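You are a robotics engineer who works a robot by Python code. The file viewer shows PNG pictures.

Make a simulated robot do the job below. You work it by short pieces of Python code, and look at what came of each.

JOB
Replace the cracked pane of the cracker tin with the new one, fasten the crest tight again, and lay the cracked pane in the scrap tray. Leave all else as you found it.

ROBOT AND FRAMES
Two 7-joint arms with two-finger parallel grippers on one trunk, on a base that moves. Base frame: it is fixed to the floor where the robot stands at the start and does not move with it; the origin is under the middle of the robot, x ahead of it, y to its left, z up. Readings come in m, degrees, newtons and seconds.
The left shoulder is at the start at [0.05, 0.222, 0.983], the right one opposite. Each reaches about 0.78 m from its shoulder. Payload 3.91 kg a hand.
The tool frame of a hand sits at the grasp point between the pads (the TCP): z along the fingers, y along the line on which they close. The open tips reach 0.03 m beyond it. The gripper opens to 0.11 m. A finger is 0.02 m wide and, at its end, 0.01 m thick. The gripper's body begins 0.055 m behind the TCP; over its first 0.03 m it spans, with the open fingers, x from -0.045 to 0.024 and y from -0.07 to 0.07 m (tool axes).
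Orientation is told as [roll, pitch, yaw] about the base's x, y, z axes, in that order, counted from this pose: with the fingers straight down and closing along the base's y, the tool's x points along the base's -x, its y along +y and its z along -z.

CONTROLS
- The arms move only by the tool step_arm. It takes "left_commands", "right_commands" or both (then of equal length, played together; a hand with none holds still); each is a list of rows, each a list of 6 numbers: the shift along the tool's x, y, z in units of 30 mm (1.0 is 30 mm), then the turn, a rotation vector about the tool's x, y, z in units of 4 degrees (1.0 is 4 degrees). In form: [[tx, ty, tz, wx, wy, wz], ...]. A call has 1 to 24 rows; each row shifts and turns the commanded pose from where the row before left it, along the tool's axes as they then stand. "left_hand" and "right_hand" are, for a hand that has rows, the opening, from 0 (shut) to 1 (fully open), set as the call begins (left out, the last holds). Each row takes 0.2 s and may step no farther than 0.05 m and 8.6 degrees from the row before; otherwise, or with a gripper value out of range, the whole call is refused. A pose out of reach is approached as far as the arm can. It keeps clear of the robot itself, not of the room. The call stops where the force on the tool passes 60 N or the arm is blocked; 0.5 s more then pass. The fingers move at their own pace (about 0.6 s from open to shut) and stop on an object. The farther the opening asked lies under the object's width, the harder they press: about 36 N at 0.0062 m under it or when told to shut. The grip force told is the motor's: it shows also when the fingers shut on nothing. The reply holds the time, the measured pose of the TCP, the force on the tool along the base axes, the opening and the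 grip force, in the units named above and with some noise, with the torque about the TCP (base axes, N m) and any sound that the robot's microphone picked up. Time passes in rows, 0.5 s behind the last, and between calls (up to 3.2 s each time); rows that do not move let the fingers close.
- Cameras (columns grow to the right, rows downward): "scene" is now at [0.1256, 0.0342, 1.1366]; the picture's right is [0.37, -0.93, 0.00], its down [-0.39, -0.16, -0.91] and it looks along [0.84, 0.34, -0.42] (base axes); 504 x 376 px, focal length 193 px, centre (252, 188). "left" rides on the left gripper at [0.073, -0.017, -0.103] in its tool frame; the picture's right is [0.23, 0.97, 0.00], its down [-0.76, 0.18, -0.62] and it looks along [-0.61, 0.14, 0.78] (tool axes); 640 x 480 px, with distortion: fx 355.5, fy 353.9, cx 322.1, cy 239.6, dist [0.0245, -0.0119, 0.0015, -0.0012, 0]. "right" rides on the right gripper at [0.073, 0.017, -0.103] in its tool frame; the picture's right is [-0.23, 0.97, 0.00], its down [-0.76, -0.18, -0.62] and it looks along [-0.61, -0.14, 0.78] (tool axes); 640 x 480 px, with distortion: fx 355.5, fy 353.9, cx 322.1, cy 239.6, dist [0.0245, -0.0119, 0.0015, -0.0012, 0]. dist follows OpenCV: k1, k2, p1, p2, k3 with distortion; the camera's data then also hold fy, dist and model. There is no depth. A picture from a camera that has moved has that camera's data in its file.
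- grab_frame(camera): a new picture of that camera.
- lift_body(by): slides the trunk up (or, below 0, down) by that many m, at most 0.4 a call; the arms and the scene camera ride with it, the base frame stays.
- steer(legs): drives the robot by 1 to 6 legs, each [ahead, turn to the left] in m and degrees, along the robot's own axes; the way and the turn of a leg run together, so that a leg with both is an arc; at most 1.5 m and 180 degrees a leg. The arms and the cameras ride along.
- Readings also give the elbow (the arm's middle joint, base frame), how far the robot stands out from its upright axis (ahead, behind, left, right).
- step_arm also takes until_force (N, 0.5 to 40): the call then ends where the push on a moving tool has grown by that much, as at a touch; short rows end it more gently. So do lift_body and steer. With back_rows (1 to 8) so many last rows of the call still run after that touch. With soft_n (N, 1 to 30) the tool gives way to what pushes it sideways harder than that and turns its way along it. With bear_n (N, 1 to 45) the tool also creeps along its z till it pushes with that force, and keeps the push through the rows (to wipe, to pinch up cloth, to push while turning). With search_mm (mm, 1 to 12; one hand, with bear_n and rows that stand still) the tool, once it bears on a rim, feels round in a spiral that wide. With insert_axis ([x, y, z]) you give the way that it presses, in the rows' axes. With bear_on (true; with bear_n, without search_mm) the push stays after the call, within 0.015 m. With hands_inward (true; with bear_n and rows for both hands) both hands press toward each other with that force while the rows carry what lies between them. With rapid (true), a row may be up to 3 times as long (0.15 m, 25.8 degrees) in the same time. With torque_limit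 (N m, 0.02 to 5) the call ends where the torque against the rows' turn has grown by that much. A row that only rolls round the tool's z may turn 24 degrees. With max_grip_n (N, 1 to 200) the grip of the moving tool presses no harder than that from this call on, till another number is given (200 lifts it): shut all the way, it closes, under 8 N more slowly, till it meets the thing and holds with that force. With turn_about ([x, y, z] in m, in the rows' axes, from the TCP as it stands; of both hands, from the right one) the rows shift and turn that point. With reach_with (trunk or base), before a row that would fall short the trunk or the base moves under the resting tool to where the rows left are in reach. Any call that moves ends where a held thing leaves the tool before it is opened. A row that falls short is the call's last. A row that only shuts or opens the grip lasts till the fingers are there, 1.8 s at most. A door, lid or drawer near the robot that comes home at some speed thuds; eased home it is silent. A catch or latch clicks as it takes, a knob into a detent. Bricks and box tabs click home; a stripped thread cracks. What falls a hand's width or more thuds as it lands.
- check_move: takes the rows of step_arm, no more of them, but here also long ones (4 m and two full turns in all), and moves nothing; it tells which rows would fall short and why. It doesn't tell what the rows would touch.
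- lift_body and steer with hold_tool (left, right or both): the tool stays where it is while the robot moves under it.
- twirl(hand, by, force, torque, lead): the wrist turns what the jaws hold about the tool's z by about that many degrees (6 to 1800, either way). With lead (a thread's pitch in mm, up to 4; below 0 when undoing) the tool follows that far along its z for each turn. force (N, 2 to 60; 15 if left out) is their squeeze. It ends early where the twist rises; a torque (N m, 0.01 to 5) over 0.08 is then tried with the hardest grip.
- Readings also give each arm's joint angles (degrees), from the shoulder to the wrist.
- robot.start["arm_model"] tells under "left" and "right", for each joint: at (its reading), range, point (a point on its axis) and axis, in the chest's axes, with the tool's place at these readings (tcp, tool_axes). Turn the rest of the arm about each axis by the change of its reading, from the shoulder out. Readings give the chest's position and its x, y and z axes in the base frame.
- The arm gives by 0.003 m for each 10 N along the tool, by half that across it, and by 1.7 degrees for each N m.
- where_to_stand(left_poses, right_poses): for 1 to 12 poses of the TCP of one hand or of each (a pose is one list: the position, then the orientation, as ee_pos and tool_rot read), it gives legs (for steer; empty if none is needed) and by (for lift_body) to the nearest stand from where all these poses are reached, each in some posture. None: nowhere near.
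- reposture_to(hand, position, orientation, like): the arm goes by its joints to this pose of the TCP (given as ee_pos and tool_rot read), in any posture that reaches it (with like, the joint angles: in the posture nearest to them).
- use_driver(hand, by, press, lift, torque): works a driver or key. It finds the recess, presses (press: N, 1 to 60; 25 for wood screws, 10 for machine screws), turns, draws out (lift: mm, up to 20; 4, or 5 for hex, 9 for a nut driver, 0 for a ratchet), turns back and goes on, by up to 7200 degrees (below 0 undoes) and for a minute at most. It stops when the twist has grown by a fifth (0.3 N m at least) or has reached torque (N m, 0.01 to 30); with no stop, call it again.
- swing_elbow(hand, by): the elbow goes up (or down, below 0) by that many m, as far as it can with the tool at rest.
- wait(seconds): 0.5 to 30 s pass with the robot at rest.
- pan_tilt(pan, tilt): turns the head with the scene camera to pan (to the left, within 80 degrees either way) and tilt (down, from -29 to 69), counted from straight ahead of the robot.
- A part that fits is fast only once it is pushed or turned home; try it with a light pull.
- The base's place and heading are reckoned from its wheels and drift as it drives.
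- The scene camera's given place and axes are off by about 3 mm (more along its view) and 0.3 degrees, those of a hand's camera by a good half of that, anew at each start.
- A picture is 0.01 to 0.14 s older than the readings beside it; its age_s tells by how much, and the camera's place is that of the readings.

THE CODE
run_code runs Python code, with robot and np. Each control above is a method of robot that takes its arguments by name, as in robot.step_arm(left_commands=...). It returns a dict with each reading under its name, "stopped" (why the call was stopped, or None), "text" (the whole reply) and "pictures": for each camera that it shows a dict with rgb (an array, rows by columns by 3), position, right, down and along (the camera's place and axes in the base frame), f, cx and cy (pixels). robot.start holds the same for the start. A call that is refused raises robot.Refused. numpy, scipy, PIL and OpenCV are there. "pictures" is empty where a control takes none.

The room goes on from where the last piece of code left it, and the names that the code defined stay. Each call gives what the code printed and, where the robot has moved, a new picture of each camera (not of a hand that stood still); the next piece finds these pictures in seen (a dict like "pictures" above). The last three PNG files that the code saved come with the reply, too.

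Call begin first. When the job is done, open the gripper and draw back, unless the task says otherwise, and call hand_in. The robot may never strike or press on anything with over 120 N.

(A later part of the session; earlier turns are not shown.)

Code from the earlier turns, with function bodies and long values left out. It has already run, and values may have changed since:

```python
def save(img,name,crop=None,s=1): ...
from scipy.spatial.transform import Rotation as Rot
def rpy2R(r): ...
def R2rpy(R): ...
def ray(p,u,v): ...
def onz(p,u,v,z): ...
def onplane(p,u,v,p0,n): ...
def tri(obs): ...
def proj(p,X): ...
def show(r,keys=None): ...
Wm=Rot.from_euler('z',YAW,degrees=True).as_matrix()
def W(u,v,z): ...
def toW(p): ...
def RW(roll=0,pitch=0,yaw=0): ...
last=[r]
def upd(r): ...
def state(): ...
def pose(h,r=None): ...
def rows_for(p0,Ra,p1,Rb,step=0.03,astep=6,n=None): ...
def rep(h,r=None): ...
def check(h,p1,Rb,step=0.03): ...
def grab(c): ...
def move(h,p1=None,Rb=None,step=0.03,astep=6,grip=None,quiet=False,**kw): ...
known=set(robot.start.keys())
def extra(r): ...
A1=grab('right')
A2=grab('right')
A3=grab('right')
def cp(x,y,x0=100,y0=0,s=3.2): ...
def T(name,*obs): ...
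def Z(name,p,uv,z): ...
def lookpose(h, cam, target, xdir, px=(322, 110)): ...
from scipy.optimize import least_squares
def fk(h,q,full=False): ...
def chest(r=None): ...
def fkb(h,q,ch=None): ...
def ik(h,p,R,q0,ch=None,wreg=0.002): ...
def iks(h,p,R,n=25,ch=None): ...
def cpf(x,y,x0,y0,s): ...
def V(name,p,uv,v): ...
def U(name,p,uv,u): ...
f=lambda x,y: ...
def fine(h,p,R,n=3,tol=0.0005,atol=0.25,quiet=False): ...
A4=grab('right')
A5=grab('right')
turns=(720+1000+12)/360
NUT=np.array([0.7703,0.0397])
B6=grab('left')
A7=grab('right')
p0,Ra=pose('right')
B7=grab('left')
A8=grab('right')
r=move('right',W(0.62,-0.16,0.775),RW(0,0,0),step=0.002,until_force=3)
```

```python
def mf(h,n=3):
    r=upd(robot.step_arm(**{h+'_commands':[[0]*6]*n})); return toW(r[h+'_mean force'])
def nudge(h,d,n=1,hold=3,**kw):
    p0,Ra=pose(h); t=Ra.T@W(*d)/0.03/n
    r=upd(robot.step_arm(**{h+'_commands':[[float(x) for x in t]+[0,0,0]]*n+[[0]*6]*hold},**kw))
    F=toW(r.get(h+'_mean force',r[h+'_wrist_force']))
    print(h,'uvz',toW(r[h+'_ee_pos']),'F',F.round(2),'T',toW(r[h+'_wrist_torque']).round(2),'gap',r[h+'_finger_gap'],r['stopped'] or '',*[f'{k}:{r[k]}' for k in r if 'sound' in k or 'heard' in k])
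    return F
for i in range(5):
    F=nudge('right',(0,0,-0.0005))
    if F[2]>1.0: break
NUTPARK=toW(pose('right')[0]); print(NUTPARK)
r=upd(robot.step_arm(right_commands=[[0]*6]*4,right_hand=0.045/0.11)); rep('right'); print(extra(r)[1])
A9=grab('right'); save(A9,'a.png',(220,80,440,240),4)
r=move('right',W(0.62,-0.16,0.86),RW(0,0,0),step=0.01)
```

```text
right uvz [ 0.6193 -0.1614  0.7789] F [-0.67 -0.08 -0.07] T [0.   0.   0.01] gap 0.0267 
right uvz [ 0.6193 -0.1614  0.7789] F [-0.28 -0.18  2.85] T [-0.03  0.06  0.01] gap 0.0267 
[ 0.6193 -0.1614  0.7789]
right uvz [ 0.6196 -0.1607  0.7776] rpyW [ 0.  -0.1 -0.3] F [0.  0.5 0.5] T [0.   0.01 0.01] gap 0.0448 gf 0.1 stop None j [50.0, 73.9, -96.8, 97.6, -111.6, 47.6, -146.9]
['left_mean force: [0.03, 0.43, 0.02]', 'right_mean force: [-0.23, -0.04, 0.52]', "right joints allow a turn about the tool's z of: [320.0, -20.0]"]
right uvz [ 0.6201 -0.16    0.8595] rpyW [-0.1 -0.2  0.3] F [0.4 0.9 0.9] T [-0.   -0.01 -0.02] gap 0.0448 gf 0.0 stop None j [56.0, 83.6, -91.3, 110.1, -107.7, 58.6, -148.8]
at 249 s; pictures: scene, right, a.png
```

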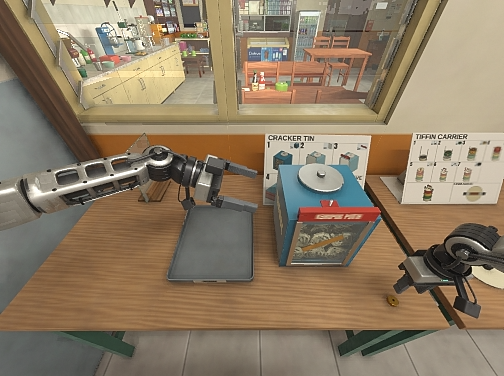

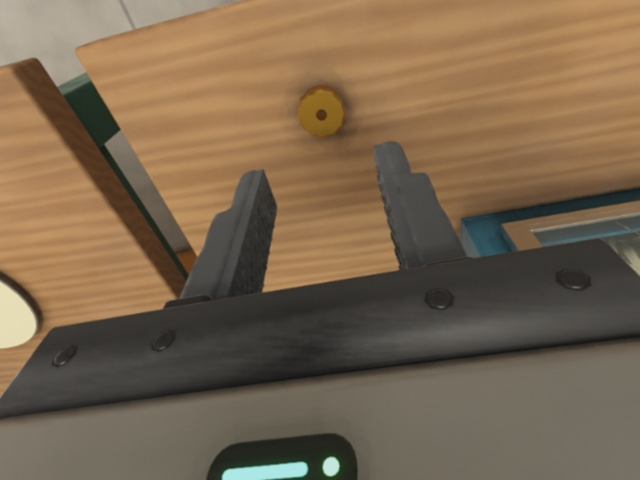

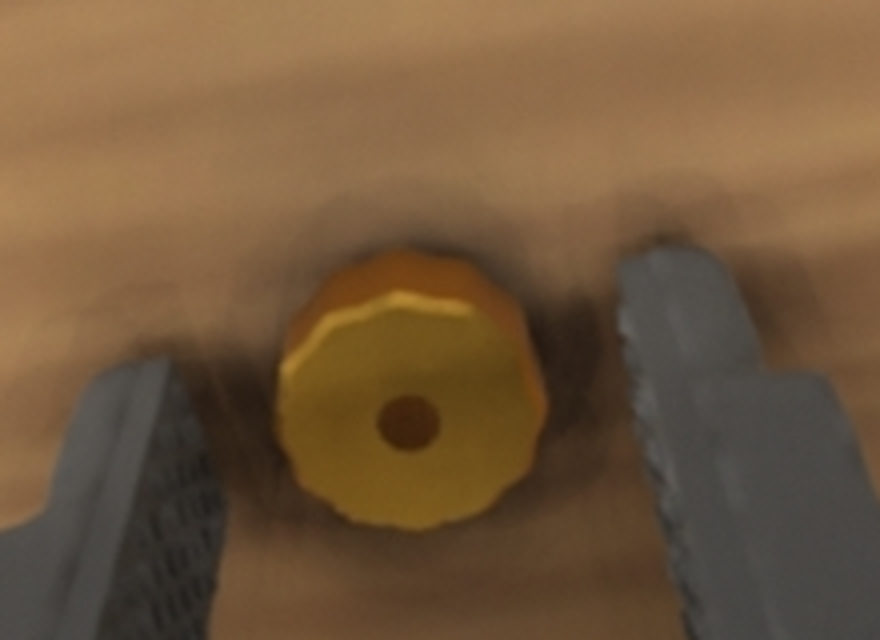

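```python
A10=seen['right']
r=move('right',W(0.62,-0.16,1.10),RW(0,0,0),step=0.03)
D={'left':[],'right':[]}
for i in range(12):
    r=upd(robot.step_arm(right_commands=[[0.002/0.03,0,0,0,0,0],[0]*6],left_commands=[[0,0,(-1)**i*-0.003/0.03,0,0,0],[0]*6]))
    for h in('left','right'):
        pic=r['pictures'].get(h) or grab(h); p_,R_=pose(h)
        D[h].append((R_.T@(pic['position']-p_), R_.T@np.stack([pic['right'],pic['down'],pic['along']],1)))
    print(toW(r['right_ee_pos']),toW(pic['position']),r['right_tool_rot'],pic['along'],r['chest position'])
for h in D:
    print(h,np.mean([d[0] for d in D[h]],0),np.std([d[0] for d in D[h]],0)); print(Rot.from_matrix([d[1] for d in D[h]]).mean().as_matrix())
```

```text
right uvz [ 0.6191 -0.1609  1.101 ] rpyW [ 0.3 -0.1 -0.1] F [-0.6  0.   0.5] T [ 0.01 -0.02 -0.01] gap 0.0448 gf 0.0 stop None j [74.7, 94.0, -63.7, 120.7, -83.2, 98.8, -152.5]
[ 0.6185 -0.1615  1.1023] [ 0.5461 -0.144   1.2049] [0.3, -0.1, 11.9] [ 0.6229 -0.0089 -0.7823] [0.2509, 0.3048, 1.2341]
[ 0.6159 -0.1615  1.1007] [ 0.5436 -0.1453  1.2038] [0.3, -0.1, 11.9] [ 0.6238 -0.0096 -0.7815] [0.251, 0.3046, 1.2341]
[ 0.6141 -0.1608  1.1012] [ 0.5418 -0.1426  1.2053] [0.3, -0.1, 11.9] [ 0.6237 -0.0087 -0.7816] [0.2509, 0.3048, 1.2341]
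[ 0.6116 -0.1608  1.1007] [ 0.5381 -0.1438  1.2046] [0.3, -0.1, 11.9] [ 0.6234 -0.0084 -0.7818] [0.251, 0.3046, 1.2341]
[ 0.61   -0.16    1.1017] [ 0.5363 -0.1448  1.2039] [0.3, -0.1, 11.9] [ 0.6229 -0.0091 -0.7822] [0.2509, 0.3047, 1.2341]
[ 0.6089 -0.1602  1.1007] [ 0.5354 -0.1433  1.2031] [0.3, -0.1, 11.9] [ 0.6244 -0.0087 -0.7811] [0.251, 0.3046, 1.2341]
[ 0.6057 -0.1609  1.1009] [ 0.5333 -0.1432  1.2049] [0.3, -0.1, 11.9] [ 0.6223 -0.0099 -0.7828] [0.2509, 0.3047, 1.2341]
[ 0.6036 -0.16    1.1006] [ 0.5307 -0.1434  1.2042] [0.3, -0.1, 11.9] [ 0.6233 -0.01   -0.7819] [0.2509, 0.3046, 1.2341]
[ 0.6016 -0.1616  1.1   ] [ 0.5286 -0.1426  1.203 ] [0.3, -0.1, 11.9] [ 0.6237 -0.0084 -0.7816] [0.251, 0.3047, 1.2341]
[ 0.5994 -0.1602  1.1004] [ 0.5266 -0.1442  1.203 ] [0.3, 0.0, 11.9] [ 0.6228 -0.0098 -0.7824] [0.2511, 0.3046, 1.2341]
[ 0.5975 -0.1617  1.102 ] [ 0.5249 -0.1424  1.2046] [0.3, -0.1, 11.9] [ 0.6232 -0.0094 -0.782 ] [0.2511, 0.3055, 1.2323]
[ 0.5949 -0.1611  1.1019] [ 0.5234 -0.1442  1.2044] [0.3, -0.1, 11.9] [ 0.6223 -0.0089 -0.7828] [0.2512, 0.3052, 1.2323]
left [ 0.0718 -0.0169 -0.1043] [0.0011 0.0007 0.001 ]
[[ 0.2276 -0.7625 -0.6056]
 [ 0.9737  0.1782  0.1416]
 [-0.0001 -0.6219  0.7831]]
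right [ 0.0726  0.0176 -0.1031] [0.0006 0.0011 0.0007]
[[-0.2267 -0.762  -0.6067]
 [ 0.974  -0.177  -0.1416]
 [ 0.0005 -0.623   0.7822]]
at 258 s; pictures: scene, right
```

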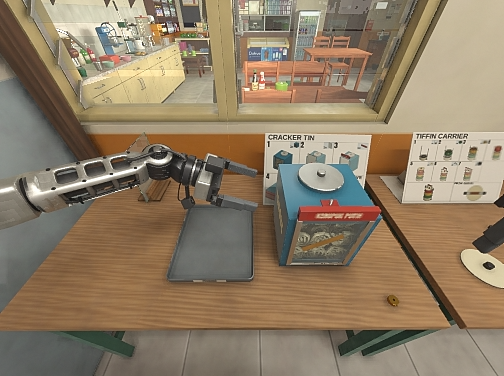

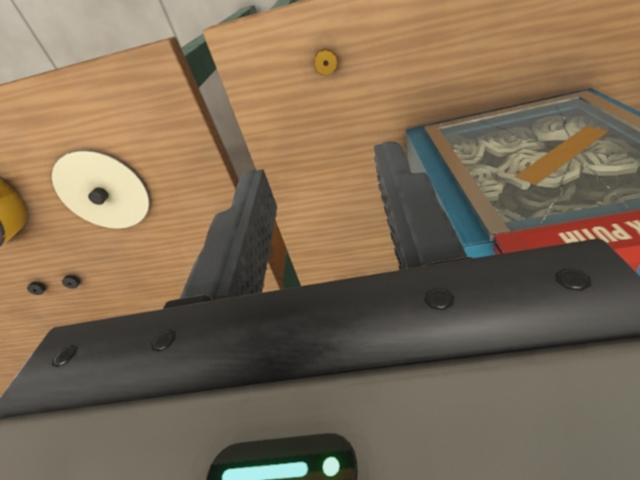

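```python
def ortho(M):
    u,s,vt=np.linalg.svd(M); return u@vt
CAM={'left':(np.array([0.0725,-0.0171,-0.1034]),ortho(np.array([[0.2274,-0.7614,-0.607],[0.9738,0.1778,0.1417],[0,-0.6233,0.782]]))),
     'right':(np.array([0.0728,0.0172,-0.1030]),ortho(np.array([[-0.2274,-0.7614,-0.607],[0.9738,-0.1778,-0.1417],[0,-0.6233,0.782]])))}
def meas(h,r=None):
    r=r or last[0]
    pic=r['pictures'].get(h) or robot.grab_frame(camera=h)['pictures'][h]
    t,C=CAM[h]
    Rc=ortho(np.stack([pic['right'],pic['down'],pic['along']],1))@C.T
    Rm=Rot.from_matrix([Rc,rpy2R(r[h+'_tool_rot'])]).mean([0.8,0.2]).as_matrix()
    return (np.array(r[h+'_ee_pos'])+pic['position']-Rm@t)/2,Rm
EST={}
def reset(h=None):
    for k in ([h] if h else ['left','right']): EST[k]=meas(k)
reset()
def pose(h,r=None):
    if r is not None: return np.array(r[h+'_ee_pos']),rpy2R(r[h+'_tool_rot'])
    return EST[h][0].copy(),EST[h][1].copy()
def rep(h,r=None):
    r=r or last[0]
    p,R=EST[h]
    F=r.get(h+'_mean force',r[h+'_wrist_force'])
    print(h,'est',toW(p),'read',toW(r[h+'_ee_pos']),'rpyW',R2rpy(Wm.T@R).round(1),'F',toW(F).round(1),'T',toW(r[h+'_wrist_torque']).round(2),'gap',r[h+'_finger_gap'],'gf',r[h+'_gripper_force'],'j',np.round(r[h+'_joint angles']).astype(int),(r['stopped'] or '')[:90])
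    for k in r:
        if k not in known and 'mean force' not in k and 'joints allow' not in k and not k.startswith('stopped in'): print('    ',k,':',r[k])
def settle(h,p1,Rb,r,gain=0.3):
    pm,Rm=meas(h,r)
    e=np.linalg.norm(pm-p1); rv=Rot.from_matrix(Rb.T@Rm).as_rotvec(); ea=np.degrees(np.linalg.norm(rv))
    if r['stopped'] or e>0.004 or ea>1.5:
        EST[h]=(pm,Rm); return False
    EST[h]=(p1+gain*(pm-p1),Rb@Rot.from_rotvec(gain*rv).as_matrix()); return True
def move(h,p1=None,Rb=None,step=0.03,astep=6,grip=None,quiet=False,hold=0,gain=0.3,**kw):
    p0,Ra=pose(h)
    p1=p0 if p1 is None else np.array(p1,float)
    if Rb is None: Rb=Ra
    rows=rows_for(p0,Ra,p1,Rb,step,astep)+[[0]*6]*hold
    for i in range(0,len(rows),24):
        a={h+'_commands':rows[i:i+24]}
        if grip is not None: a[h+'_hand']=grip
        r=upd(robot.step_arm(**a,**kw))
        if r['stopped'] or any('out of reach' in k for k in r): break
    ok=settle(h,p1,Rb,r,gain)
    if not quiet or not ok: rep(h)
    if not ok: print('  NOT THERE by',toW(EST[h][0]-p1))
    return ok
def nudge(h,d,n=1,hold=3,rv=(0,0,0),**kw):
    p0,Ra=pose(h)
    Rb=Rot.from_rotvec(np.radians(W(*rv))).as_matrix()@Ra
    rows=rows_for(p0,Ra,p0+W(*d),Rb,n=n)+[[0]*6]*hold
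    r=upd(robot.step_arm(**{h+'_commands':rows},**kw))
    EST[h]=meas(h) if r['stopped'] else (p0+W(*d),Rb)
    rep(h)
    return toW(r.get(h+'_mean force',r[h+'_wrist_force']))
def grip(h,gap,n=6,**kw):
    r=upd(robot.step_arm(**{h+'_commands':[[0]*6]*n,h+'_hand':min(1,gap/0.11)},**kw)); rep(h)
def grab(c):
    pic=dict(robot.grab_frame(camera=c)['pictures'][c])
    if c!='scene':
        p,R=EST[c]; t,C=CAM[c]
        pp=p+R@t
        if np.linalg.norm(pp-pic['position'])<0.004: pic['position']=pp
        else: print('grab: estimate off by',toW(pp-pic['position']))
    return pic
def calm(h,p,R,n=3):
    # re-issue the target a few times with small detours so that the noise averages out
    for i in range(n):
        move(h,p+np.array([0,0,0.002]),R,quiet=True); move(h,p,R,quiet=True)
    rep(h)
move('right',W(0.7255,0.0395,1.12),RW(0,0,-90),grip=0.035/0.11)
move('right',W(0.7255,0.0395,1.075),RW(0,0,-90))
calm('right',W(0.7255,0.0395,1.075),RW(0,0,-90),2)
reset('left')
B8=grab('left'); save(B8['rgb'][::-1,::-1],'a.png',(260,280,420,420),7)
```

```text
right est [0.7259 0.0395 1.1197] read [0.7267 0.0394 1.1184] rpyW [  0.   -0.  -90.1] F [0.  0.5 0.6] T [-0.02 -0.04 -0.01] gap 0.0348 gf 0.1 j [ 89  49 -74 108 -86 104 -30] 
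right est [0.7256 0.0396 1.0747] read [0.7257 0.0398 1.0736] rpyW [  0.  -0. -90.] F [ 0.3 -0.8  0.6] T [-0.01  0.   -0.04] gap 0.0348 gf 0.0 j [ 84  50 -77 110 -91  99 -31] 
right est [0.7259 0.0398 1.075 ] read [0.7272 0.041  1.075 ] rpyW [ -0.1   0.  -90. ] F [-0.3  0.7 -1.1] T [-0.01  0.02  0.01] gap 0.0348 gf 0.0 j [ 84  50 -77 110 -91 100 -31]
at 264 s; pictures: scene, right, a.png
```

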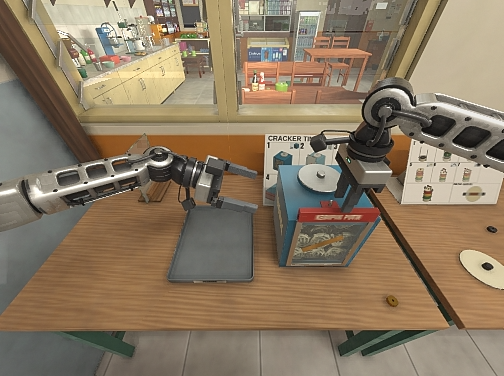

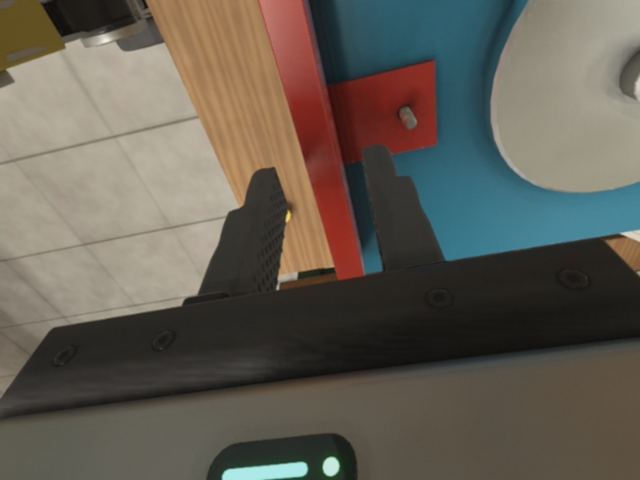

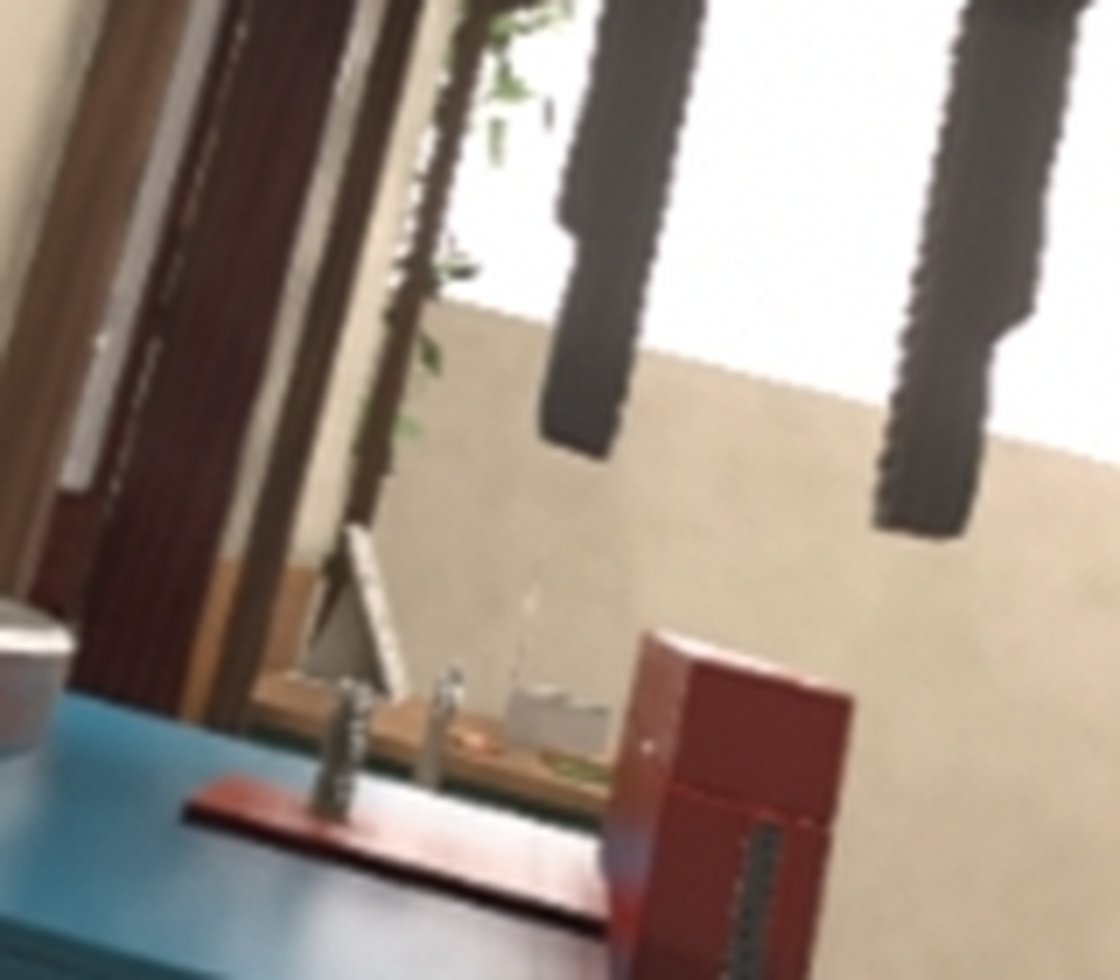

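```python
f=lambda x,y:cpf(x,y,260,280,7)
V('tipB in',B8,f(608,460),0.04);V('tipF in',B8,f(874,524),0.04)
V('crest near back',B8,f(692,658),0.134);V('crest near front',B8,f(853,696),0.134);V('crest far back',B8,f(645,632),-0.055);V('stud',B8,f(356,680),0.04);V('stud foot',B8,f(330,818),0.04)
A11=grab('right'); save(A11,'a.png',(220,0,460,300),3.5)
```

```text
tipB in [0.7436 0.04   1.0467]
tipF in [0.7085 0.04   1.0472]
crest near back [0.733  0.134  1.0264]
crest near front [0.718  0.134  1.0268]
crest far back [ 0.7312 -0.055   1.0264]
stud [0.7692 0.04   1.0123]
stud foot [0.7684 0.04   0.9957]
at 264 s; pictures: a.png
```

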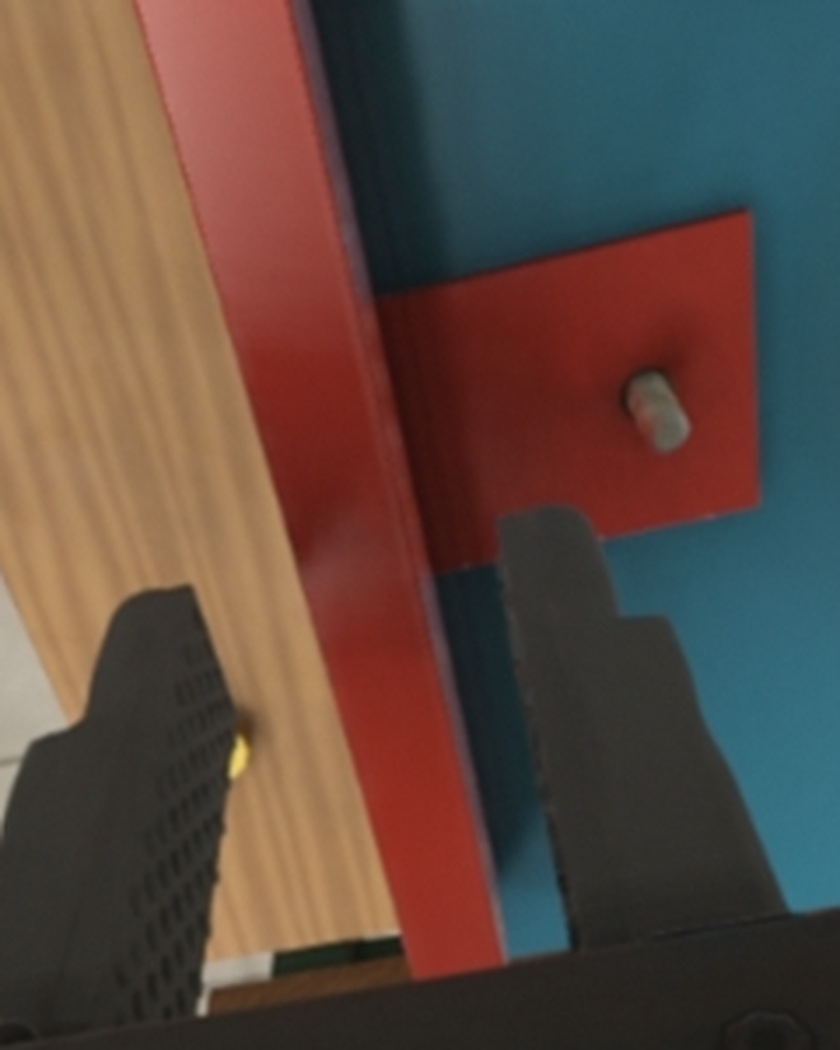

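```python
obs=[(A1,cp(668,426)),(A2,cp(731,469)),(A3,cp(750,346)),(A4,cp(502,555,220,80,5)),(A5,cp(517,551,220,80,5)),(A8,cp(510,320,220,60,5)),(A11,cp(672,432,220,0,3.5))]
def adj(pic,c):
    C=np.stack([pic['right'],pic['down'],pic['along']],1)
    q=dict(pic); q['position']=pic['position']+C@c[:3]
    C2=C@Rot.from_rotvec(c[3:6]).as_matrix(); q['right'],q['down'],q['along']=C2.T
    return q
def res(x):
    X=W(*x[:3]); out=[]
    for pic,uv in obs:
        o,d=ray(adj(pic,x[3:]),*uv); out+=list((np.eye(3)-np.outer(d,d))@(X-o)/0.0006)
    out+=[(x[2]-1.011)/0.001]+list(x[3:6]/0.002)+list(x[6:9]/0.003)
    return out
s=least_squares(res,[0.77,0.04,1.011,0,0,0,0,0,0],x_scale=0.001); print(s.x, np.round(s.fun,1))
COR={'right':s.x[3:].copy(),'left':np.zeros(6)}
a=adj(A11,COR['right']); f=lambda x,y:cp(x,y,220,0,3.5)
for xy in [(135,0),(412,978),(288,0),(502,965)]: Z('crest',a,f(*xy),1.0255)
Z('tipF',a,f(191,585),1.045);Z('tipB',a,f(498,519),1.045)
for xy in [(750,211),(760,503),(377,298),(433,573),(648,396)]: Z('tab',a,f(*xy),0.9945)
```

```text
[ 0.771   0.0399  1.0104 -0.0001  0.0025 -0.0011 -0.0016 -0.0002 -0.0001] [-0.7  0.6 -0.3  0.4 -0.6  0.3 -1.6  0.8  0.5 -0.7  0.7 -0.4  0.4  0.3
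 -0.1 -0.1 -2.2 -0.   2.2  0.4  0.4 -0.6 -0.1  1.3 -0.5 -0.5 -0.1 -0. ]
crest [0.7167 0.1043 1.0255]
crest [ 0.7158 -0.0415  1.0255]
crest [0.7321 0.1008 1.0255]
crest [ 0.7316 -0.0418  1.0255]
tipF [0.7068 0.0487 1.045 ]
tipB [0.7439 0.0488 1.045 ]
tab [0.7846 0.0616 0.9945]
tab [0.7846 0.0188 0.9945]
tab [0.7329 0.0622 0.9945]
tab [0.7325 0.0186 0.9945]
tab [0.769  0.0396 0.9945]
at 264 s; pictures: none, as the robot has not moved
```

```python
def grab(c):
    pic=dict(robot.grab_frame(camera=c)['pictures'][c])
    if c!='scene':
        p,R=EST[c]; t,C=CAM[c]
        pp=p+R@t
        if np.linalg.norm(pp-pic['position'])<0.004: pic['position']=pp
        else: print('grab: estimate off by',toW(pp-pic['position']))
        pic=adj(pic,COR[c])
    return pic
RC=RW(0,0,-90.4); PC=W(0.7245,0.0397,1.034)
move('right',PC+[0,0,0.025],RC,step=0.01)
move('right',PC,RC,step=0.005,until_force=5)
grip('right',0,n=8,max_grip_n=30)
CG0=grab('right'); save(CG0,'b.png',(220,0,520,300),3)
B9=grab('left'); save(B9['rgb'][::-1,::-1],'a.png',(260,280,420,420),6)
```

```text
right est [0.7245 0.0396 1.059 ] read [0.7239 0.0392 1.0593] rpyW [ -0.1  -0.  -90.5] F [-0.   0.4 -0.1] T [ 0.02  0.02 -0.02] gap 0.0348 gf 0.1 j [ 82  50 -77 110 -92  98 -30] 
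right est [0.7245 0.0396 1.034 ] read [0.724  0.0389 1.0334] rpyW [  0.   -0.  -90.4] F [ 0.7 -0.1  1.1] T [-0.02  0.   -0.01] gap 0.0348 gf 0.1 j [ 79  51 -79 111 -96  95 -31] 
right est [0.7245 0.0396 1.034 ] read [0.7245 0.0389 1.0332] rpyW [  0.   -0.  -90.4] F [-0.1 -0.1 -0. ] T [0.02 0.04 0.02] gap 0.016 gf 29.5 j [ 79  51 -79 111 -96  95 -31]
at 269 s; pictures: scene, right, b.png, a.png
```

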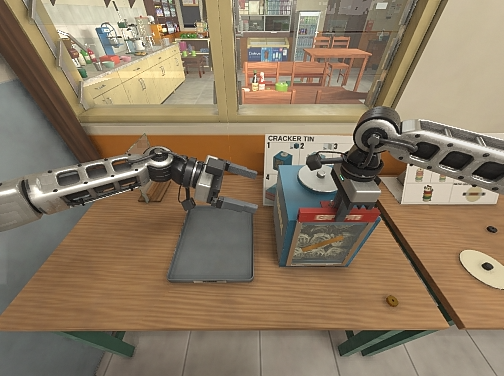

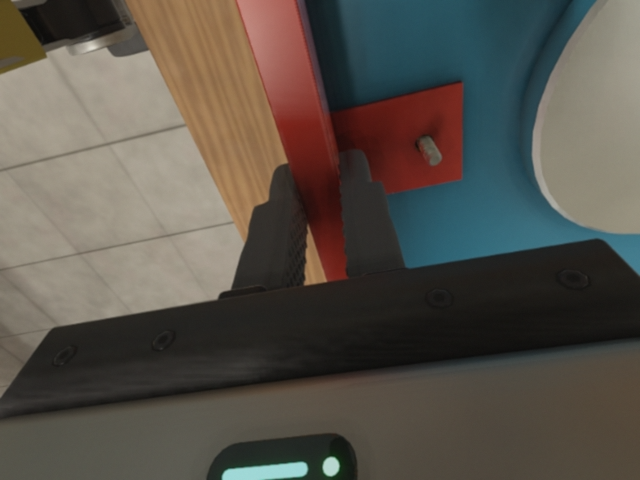

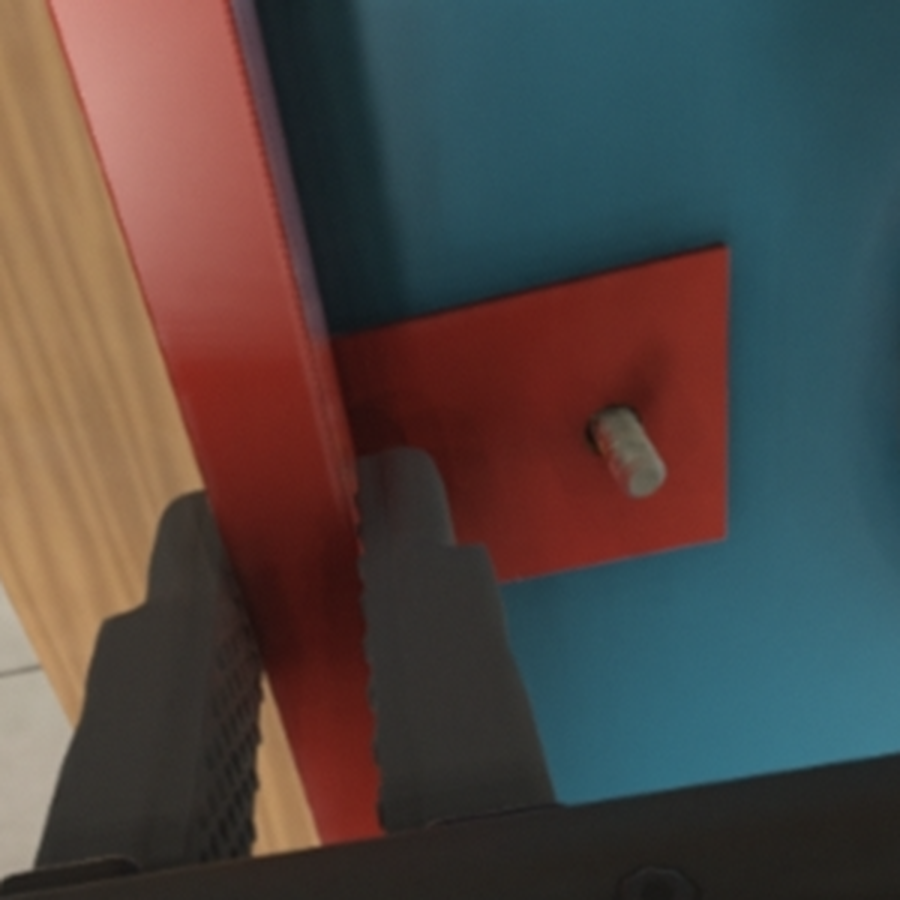

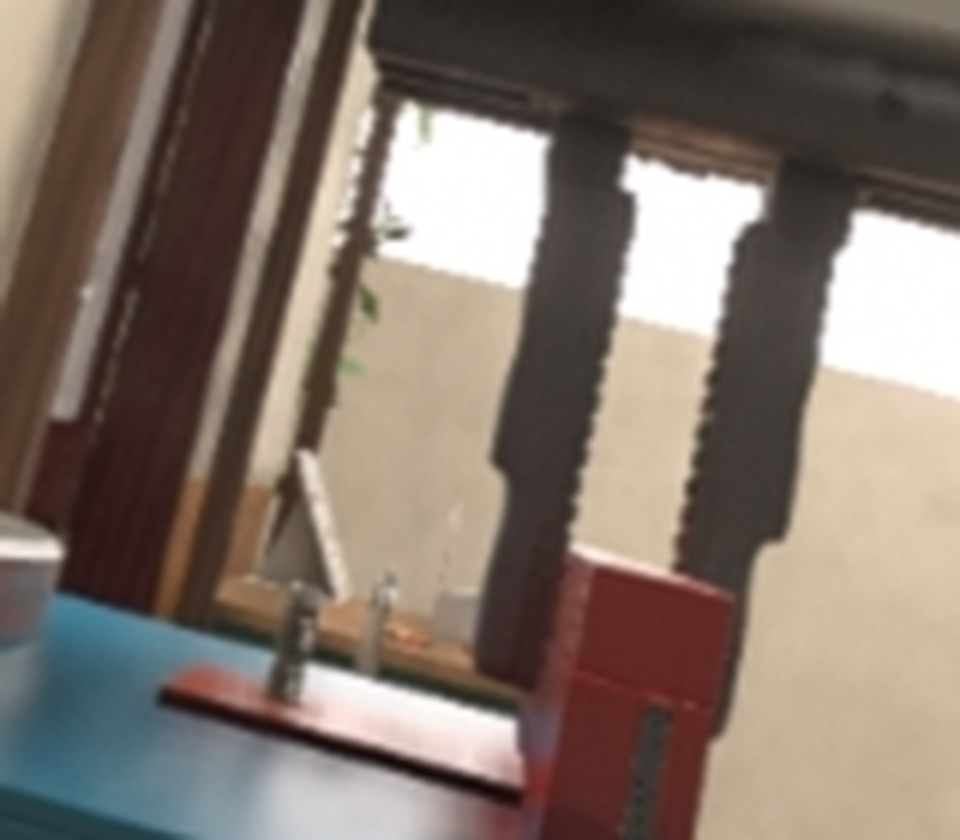

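```python
for dz in (0.003,0.007,0.008,0.01):
    F=nudge('right',(0,0,dz),n=3,until_force=6)
    if last[0]['stopped']: break
CG1=grab('right'); save(CG1,'b.png',(220,0,520,300),3)
B10=grab('left'); save(B10['rgb'][::-1,::-1],'a.png',(260,280,420,420),6)
```

```text
right est [0.7245 0.0396 1.037 ] read [0.7257 0.0387 1.037 ] rpyW [  0.   -0.  -90.4] F [-0.4 -0.  -0.7] T [-0.04  0.03  0.01] gap 0.016 gf 29.2 j [ 79  51 -79 111 -96  95 -31] 
right est [0.7245 0.0396 1.044 ] read [0.7246 0.0384 1.0437] rpyW [  0.   -0.  -90.4] F [ 0.5  0.2 -1.3] T [-0.01  0.   -0.02] gap 0.016 gf 29.2 j [ 80  51 -78 111 -95  96 -31] 
right est [0.7245 0.0396 1.052 ] read [0.7237 0.039  1.0507] rpyW [  0.   -0.  -90.4] F [-0.   0.2 -1.2] T [ 0.01 -0.02 -0.04] gap 0.016 gf 29.4 j [ 81  51 -78 111 -94  97 -30] 
right est [0.7245 0.0396 1.062 ] read [0.7237 0.0402 1.0618] rpyW [  0.   -0.  -90.4] F [-0.1  0.2 -0.8] T [-0.02  0.02 -0.04] gap 0.016 gf 29.2 j [ 82  51 -77 111 -93  98 -30]
at 275 s; pictures: scene, right, b.png, a.png
```

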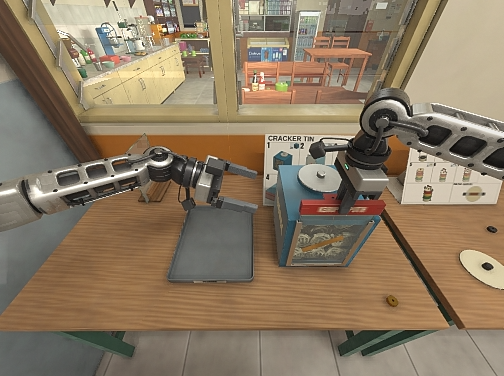

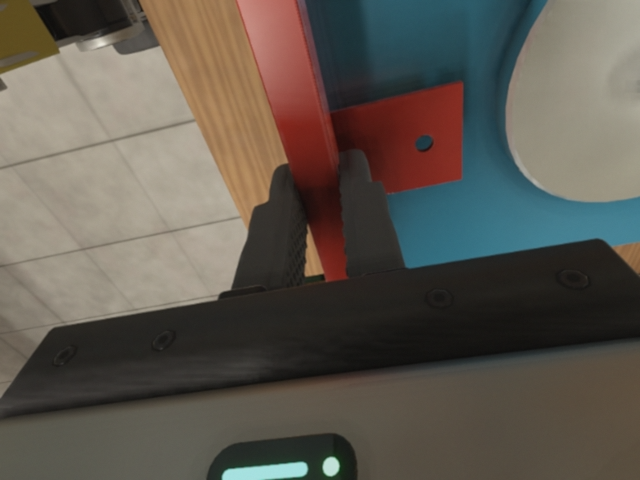

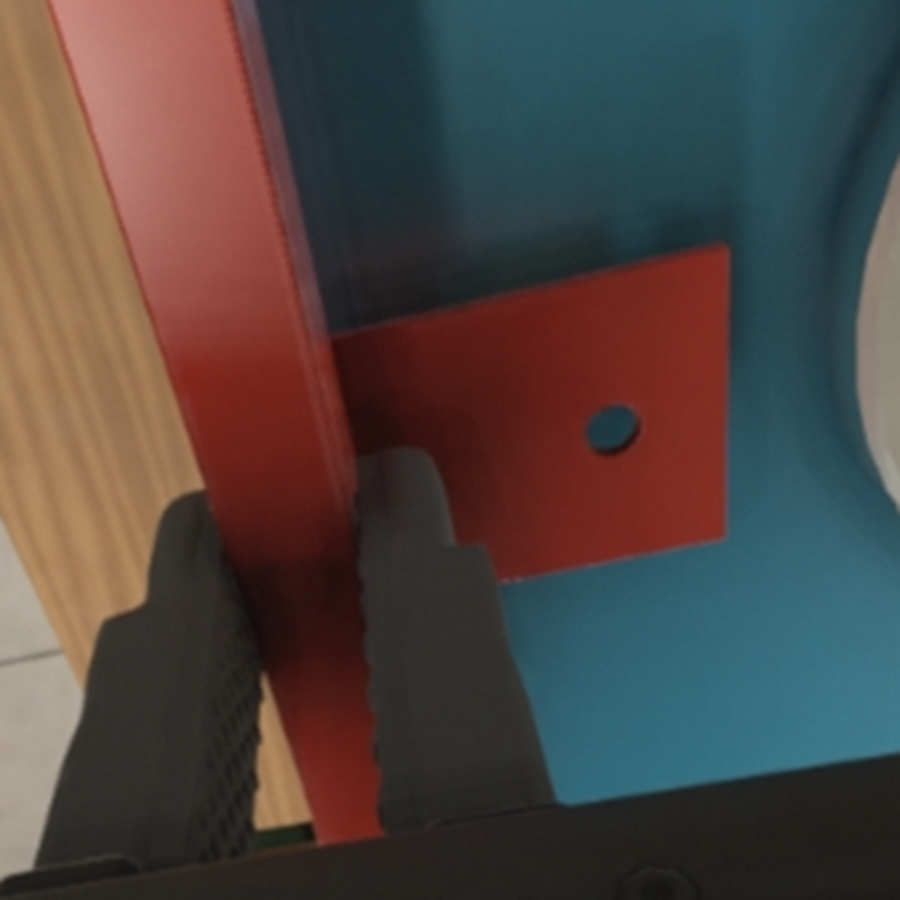

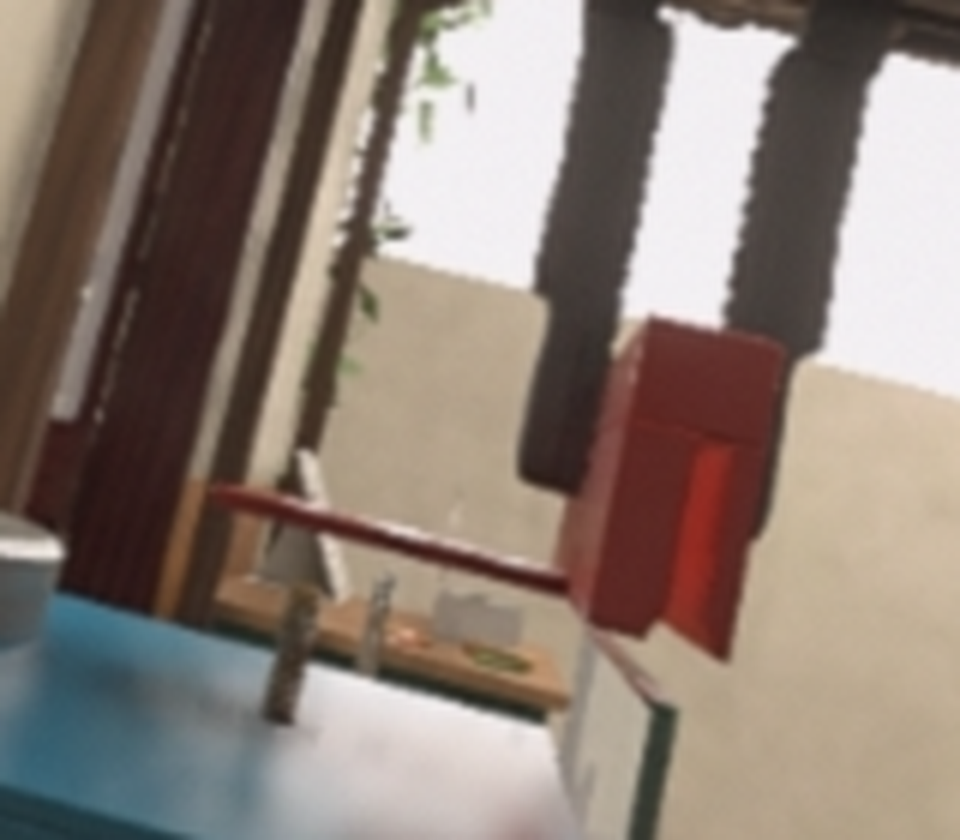

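```python
move('right',W(0.7245,0.0396,1.085),RC,step=0.01)
move('right',W(0.612,0.02,1.085),RC,step=0.02)
c=check('right',W(0.612,0.02,0.783),RC)
move('right',W(0.612,0.02,0.90),RC,step=0.025)
print(toW(last[0]['right_elbow']))
```

```text
right est [0.7245 0.0394 1.0851] read [0.7241 0.0383 1.085 ] rpyW [  0.   -0.  -90.4] F [-0.1  0.2 -2. ] T [-0.02  0.02  0.01] gap 0.016 gf 29.0 j [ 84  50 -75 110 -90 101 -30] 
right est [0.6121 0.0202 1.085 ] read [0.6121 0.0201 1.0852] rpyW [ -0.   -0.  -90.4] F [ 0.2 -0.6 -1. ] T [ 0.01 -0.    0.01] gap 0.016 gf 28.9 j [ 82  66 -72 136 -85  99 -19] 
every row is in reach
right est [0.6124 0.02   0.8999] read [0.6128 0.0199 0.8995] rpyW [  0.   -0.  -90.4] F [-0.1  0.7 -1.4] T [-0.02 -0.01 -0.01] gap 0.016 gf 29.1 j [  60   63  -89  128 -117   79  -22] 
[ 0.4877 -0.2327  1.155 ]
at 279 s; pictures: scene, right
```

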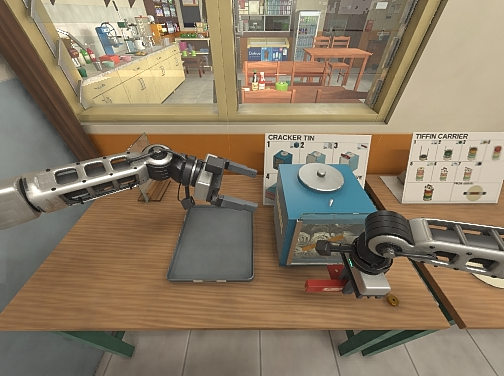

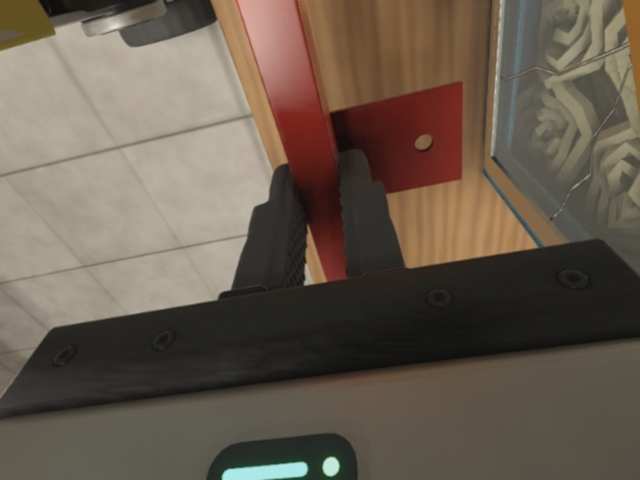

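```python
a=grab('right'); Z('edge',a,(215,0),0.742); Z('edge',a,(272,168),0.742); Z('tin foot',a,(484,172),0.742)
move('right',W(0.612,0.02,0.80),RC,step=0.02)
move('right',W(0.612,0.02,0.778),RC,step=0.002,until_force=3)
for i in range(5):
    F=nudge('right',(0,0,-0.0005))
    if F[2]>0.5: break
```

```text
edge [0.5612 0.0853 0.742 ]
edge [ 0.5585 -0.0308  0.742 ]
tin foot [ 0.7265 -0.0751  0.742 ]
right est [0.612  0.0202 0.7999] read [0.6114 0.0196 0.7997] rpyW [ -0.   -0.  -90.4] F [ 0.6 -0.1 -1. ] T [ 0.03 -0.03  0.04] gap 0.016 gf 29.3 j [  49   56  -94  114 -128   67  -23] 
right est [0.6111 0.0214 0.784 ] read [0.6107 0.0211 0.784 ] rpyW [ -0.   -0.  -90.4] F [-0.5  0.5  0.9] T [-0.06 -0.05 -0.03] gap 0.016 gf 29.3 j [  48   55  -94  112 -130   66  -23] stopped in row 10 (right hand): the force on the tool changed by as much as was asked; the
  NOT THERE by [-0.0009  0.0014  0.006 ]
right est [0.6111 0.0214 0.7835] read [0.6108 0.0211 0.784 ] rpyW [ -0.   -0.  -90.4] F [-0.1  0.4  0.1] T [-0.02 -0.04 -0.01] gap 0.016 gf 28.6 j [  48   55  -94  112 -130   66  -23] 
right est [0.6111 0.0214 0.783 ] read [0.6108 0.0211 0.784 ] rpyW [ -0.   -0.  -90.4] F [-0.6  0.3 -0.4] T [-0.03 -0.03  0.04] gap 0.016 gf 29.0 j [  48   55  -94  112 -130   66  -23] 
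right est [0.6111 0.0214 0.7825] read [0.6109 0.0211 0.7839] rpyW [ -0.   -0.  -90.4] F [-0.3 -0.2  3. ] T [-0.23 -0.02 -0.01] gap 0.016 gf 28.7 j [  48   55  -94  112 -130   66  -23]
at 286 s; pictures: scene, right
```

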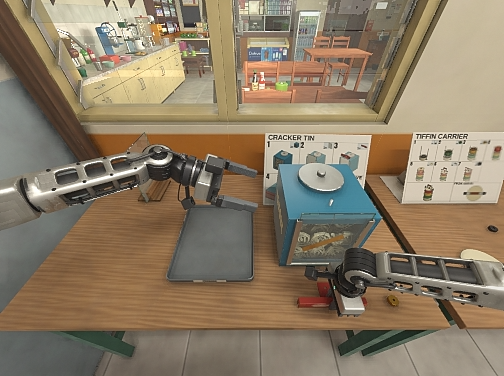

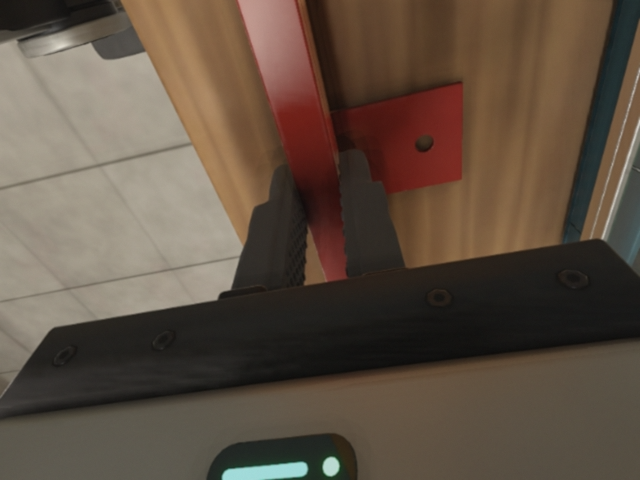

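```python
grip('right',0.035)
CRESTPARK=toW(pose('right')[0])
CP0=grab('right')
move('right',W(0.612,0.021,0.85),RC,step=0.01)
CP1=grab('right')
move('right',W(0.612,0.02,1.10),RC,step=0.03)
move('right',W(0.722,0.04,1.10),RC,step=0.03)
A12=grab('right'); save(A12,'b.png',(200,0,480,300),3.4)
pv,Rv=lookpose('left',(0.715,0.30,1.04),(0.722,0.135,0.995),(0,0,-1),px=(322,100))
print(toW(pv),R2rpy(Wm.T@Rv), 'tip',toW(pv+Rv[:,2]*0.03))
```

```text
right est [0.6111 0.0214 0.7825] read [0.6109 0.021  0.784 ] rpyW [ -0.   -0.  -90.4] F [-0.2 -0.   0. ] T [-0.02 -0.04 -0.03] gap 0.035 gf 0.0 j [  48   55  -94  112 -130   66  -23] 
right est [0.6119 0.0205 0.8498] read [0.612  0.0199 0.8492] rpyW [  0.   -0.  -90.4] F [-0.5  0.3  0.3] T [-0.    0.04 -0.03] gap 0.035 gf 0.0 j [  53   60  -90  122 -124   74  -23] 
right est [0.612  0.0195 1.0998] read [0.6115 0.0187 1.0995] rpyW [  0.   -0.  -90.4] F [-0.2  0.2  0.5] T [-0.02 -0.01  0.01] gap 0.035 gf 0.1 j [ 82  65 -67 136 -82 103 -19] 
right est [0.7222 0.0393 1.0999] read [0.7228 0.038  1.0998] rpyW [ -0.   -0.  -90.4] F [ 0.4  0.3 -0.6] T [-0.03  0.03  0.02] gap 0.035 gf 0.1 j [ 82  50 -71 110 -90 104 -30] 
[0.7303 0.1737 1.0466] [ -3.9685 -58.1813 -87.5707] tip [0.7293 0.1482 1.0308]
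at 293 s; pictures: scene, right, b.png
```

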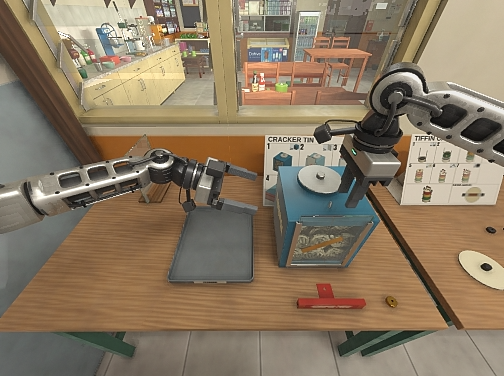

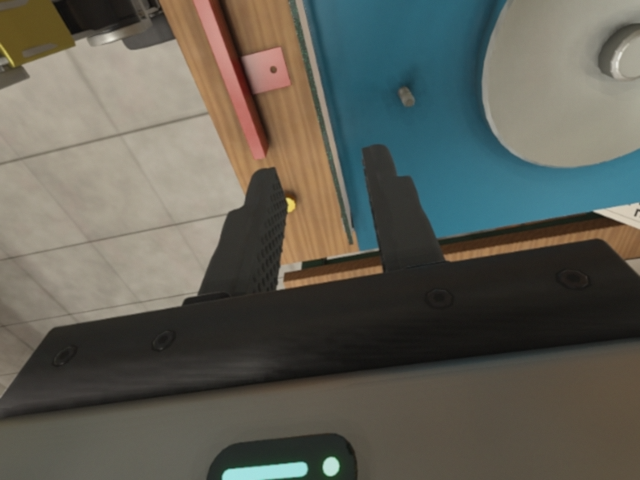

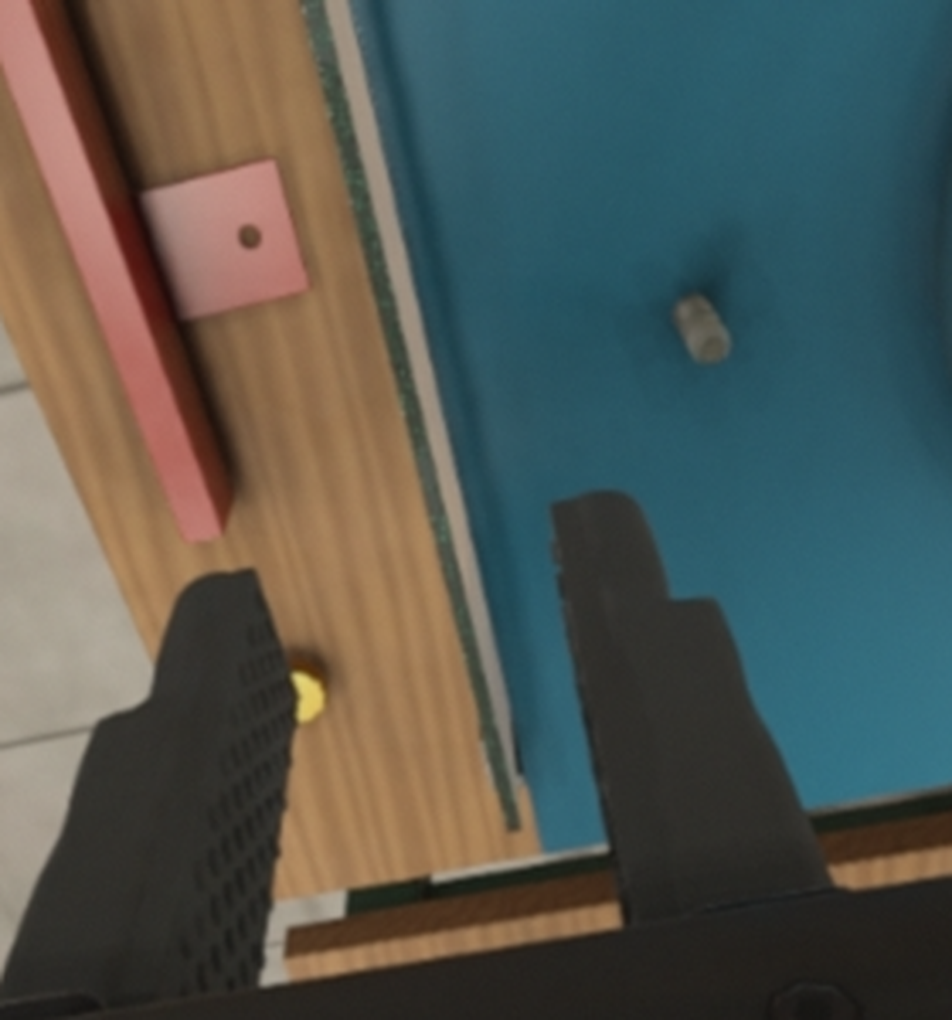

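```python
move('right',W(0.68,-0.08,1.16),RW(0,0,-30),step=0.03,grip=0.11)
pv,Rv=lookpose('left',(0.695,0.30,1.03),(0.722,0.135,0.99),(0,0,-1),px=(322,100))
print(toW(pv),R2rpy(Wm.T@Rv), 'tip',toW(pv+Rv[:,2]*0.03))
move('left',pv+W(0,0.03,0.01),Rv,step=0.02)
move('left',pv,Rv,step=0.01,until_force=4)
B11=grab('left'); save(B11['rgb'][::-1,::-1],'a.png',(240,310,400,450),7)
```

```text
right est [ 0.6799 -0.0802  1.16  ] read [ 0.6791 -0.0808  1.1609] rpyW [ -0.    0.  -29.9] F [-0.4 -0.6 -0.7] T [0.02 0.01 0.01] gap 0.0125 gf 0.1 j [  86   70  -63  113  -82  112 -106] 
[0.7252 0.1766 1.0405] [ -3.9685 -59.9687 -80.7067] tip [0.7274 0.1507 1.0256]
left est [0.7254 0.2065 1.0505] read [0.7252 0.206  1.0501] rpyW [ -3.9 -59.9 -80.8] F [ 0.4 -0.4  0.2] T [ 0.01 -0.01  0.01] gap 0.1098 gf 0.0 j [  90   36 -107  108  -56   18  138] 
left est [0.7253 0.1764 1.0405] read [0.7257 0.1765 1.0393] rpyW [ -3.9 -59.9 -80.7] F [-0.6 -0.2  0.1] T [-0.03 -0.    0.  ] gap 0.1098 gf 0.2 j [  92   30 -111  105  -57   13  142]
at 299 s; pictures: scene, right, left, a.png
```

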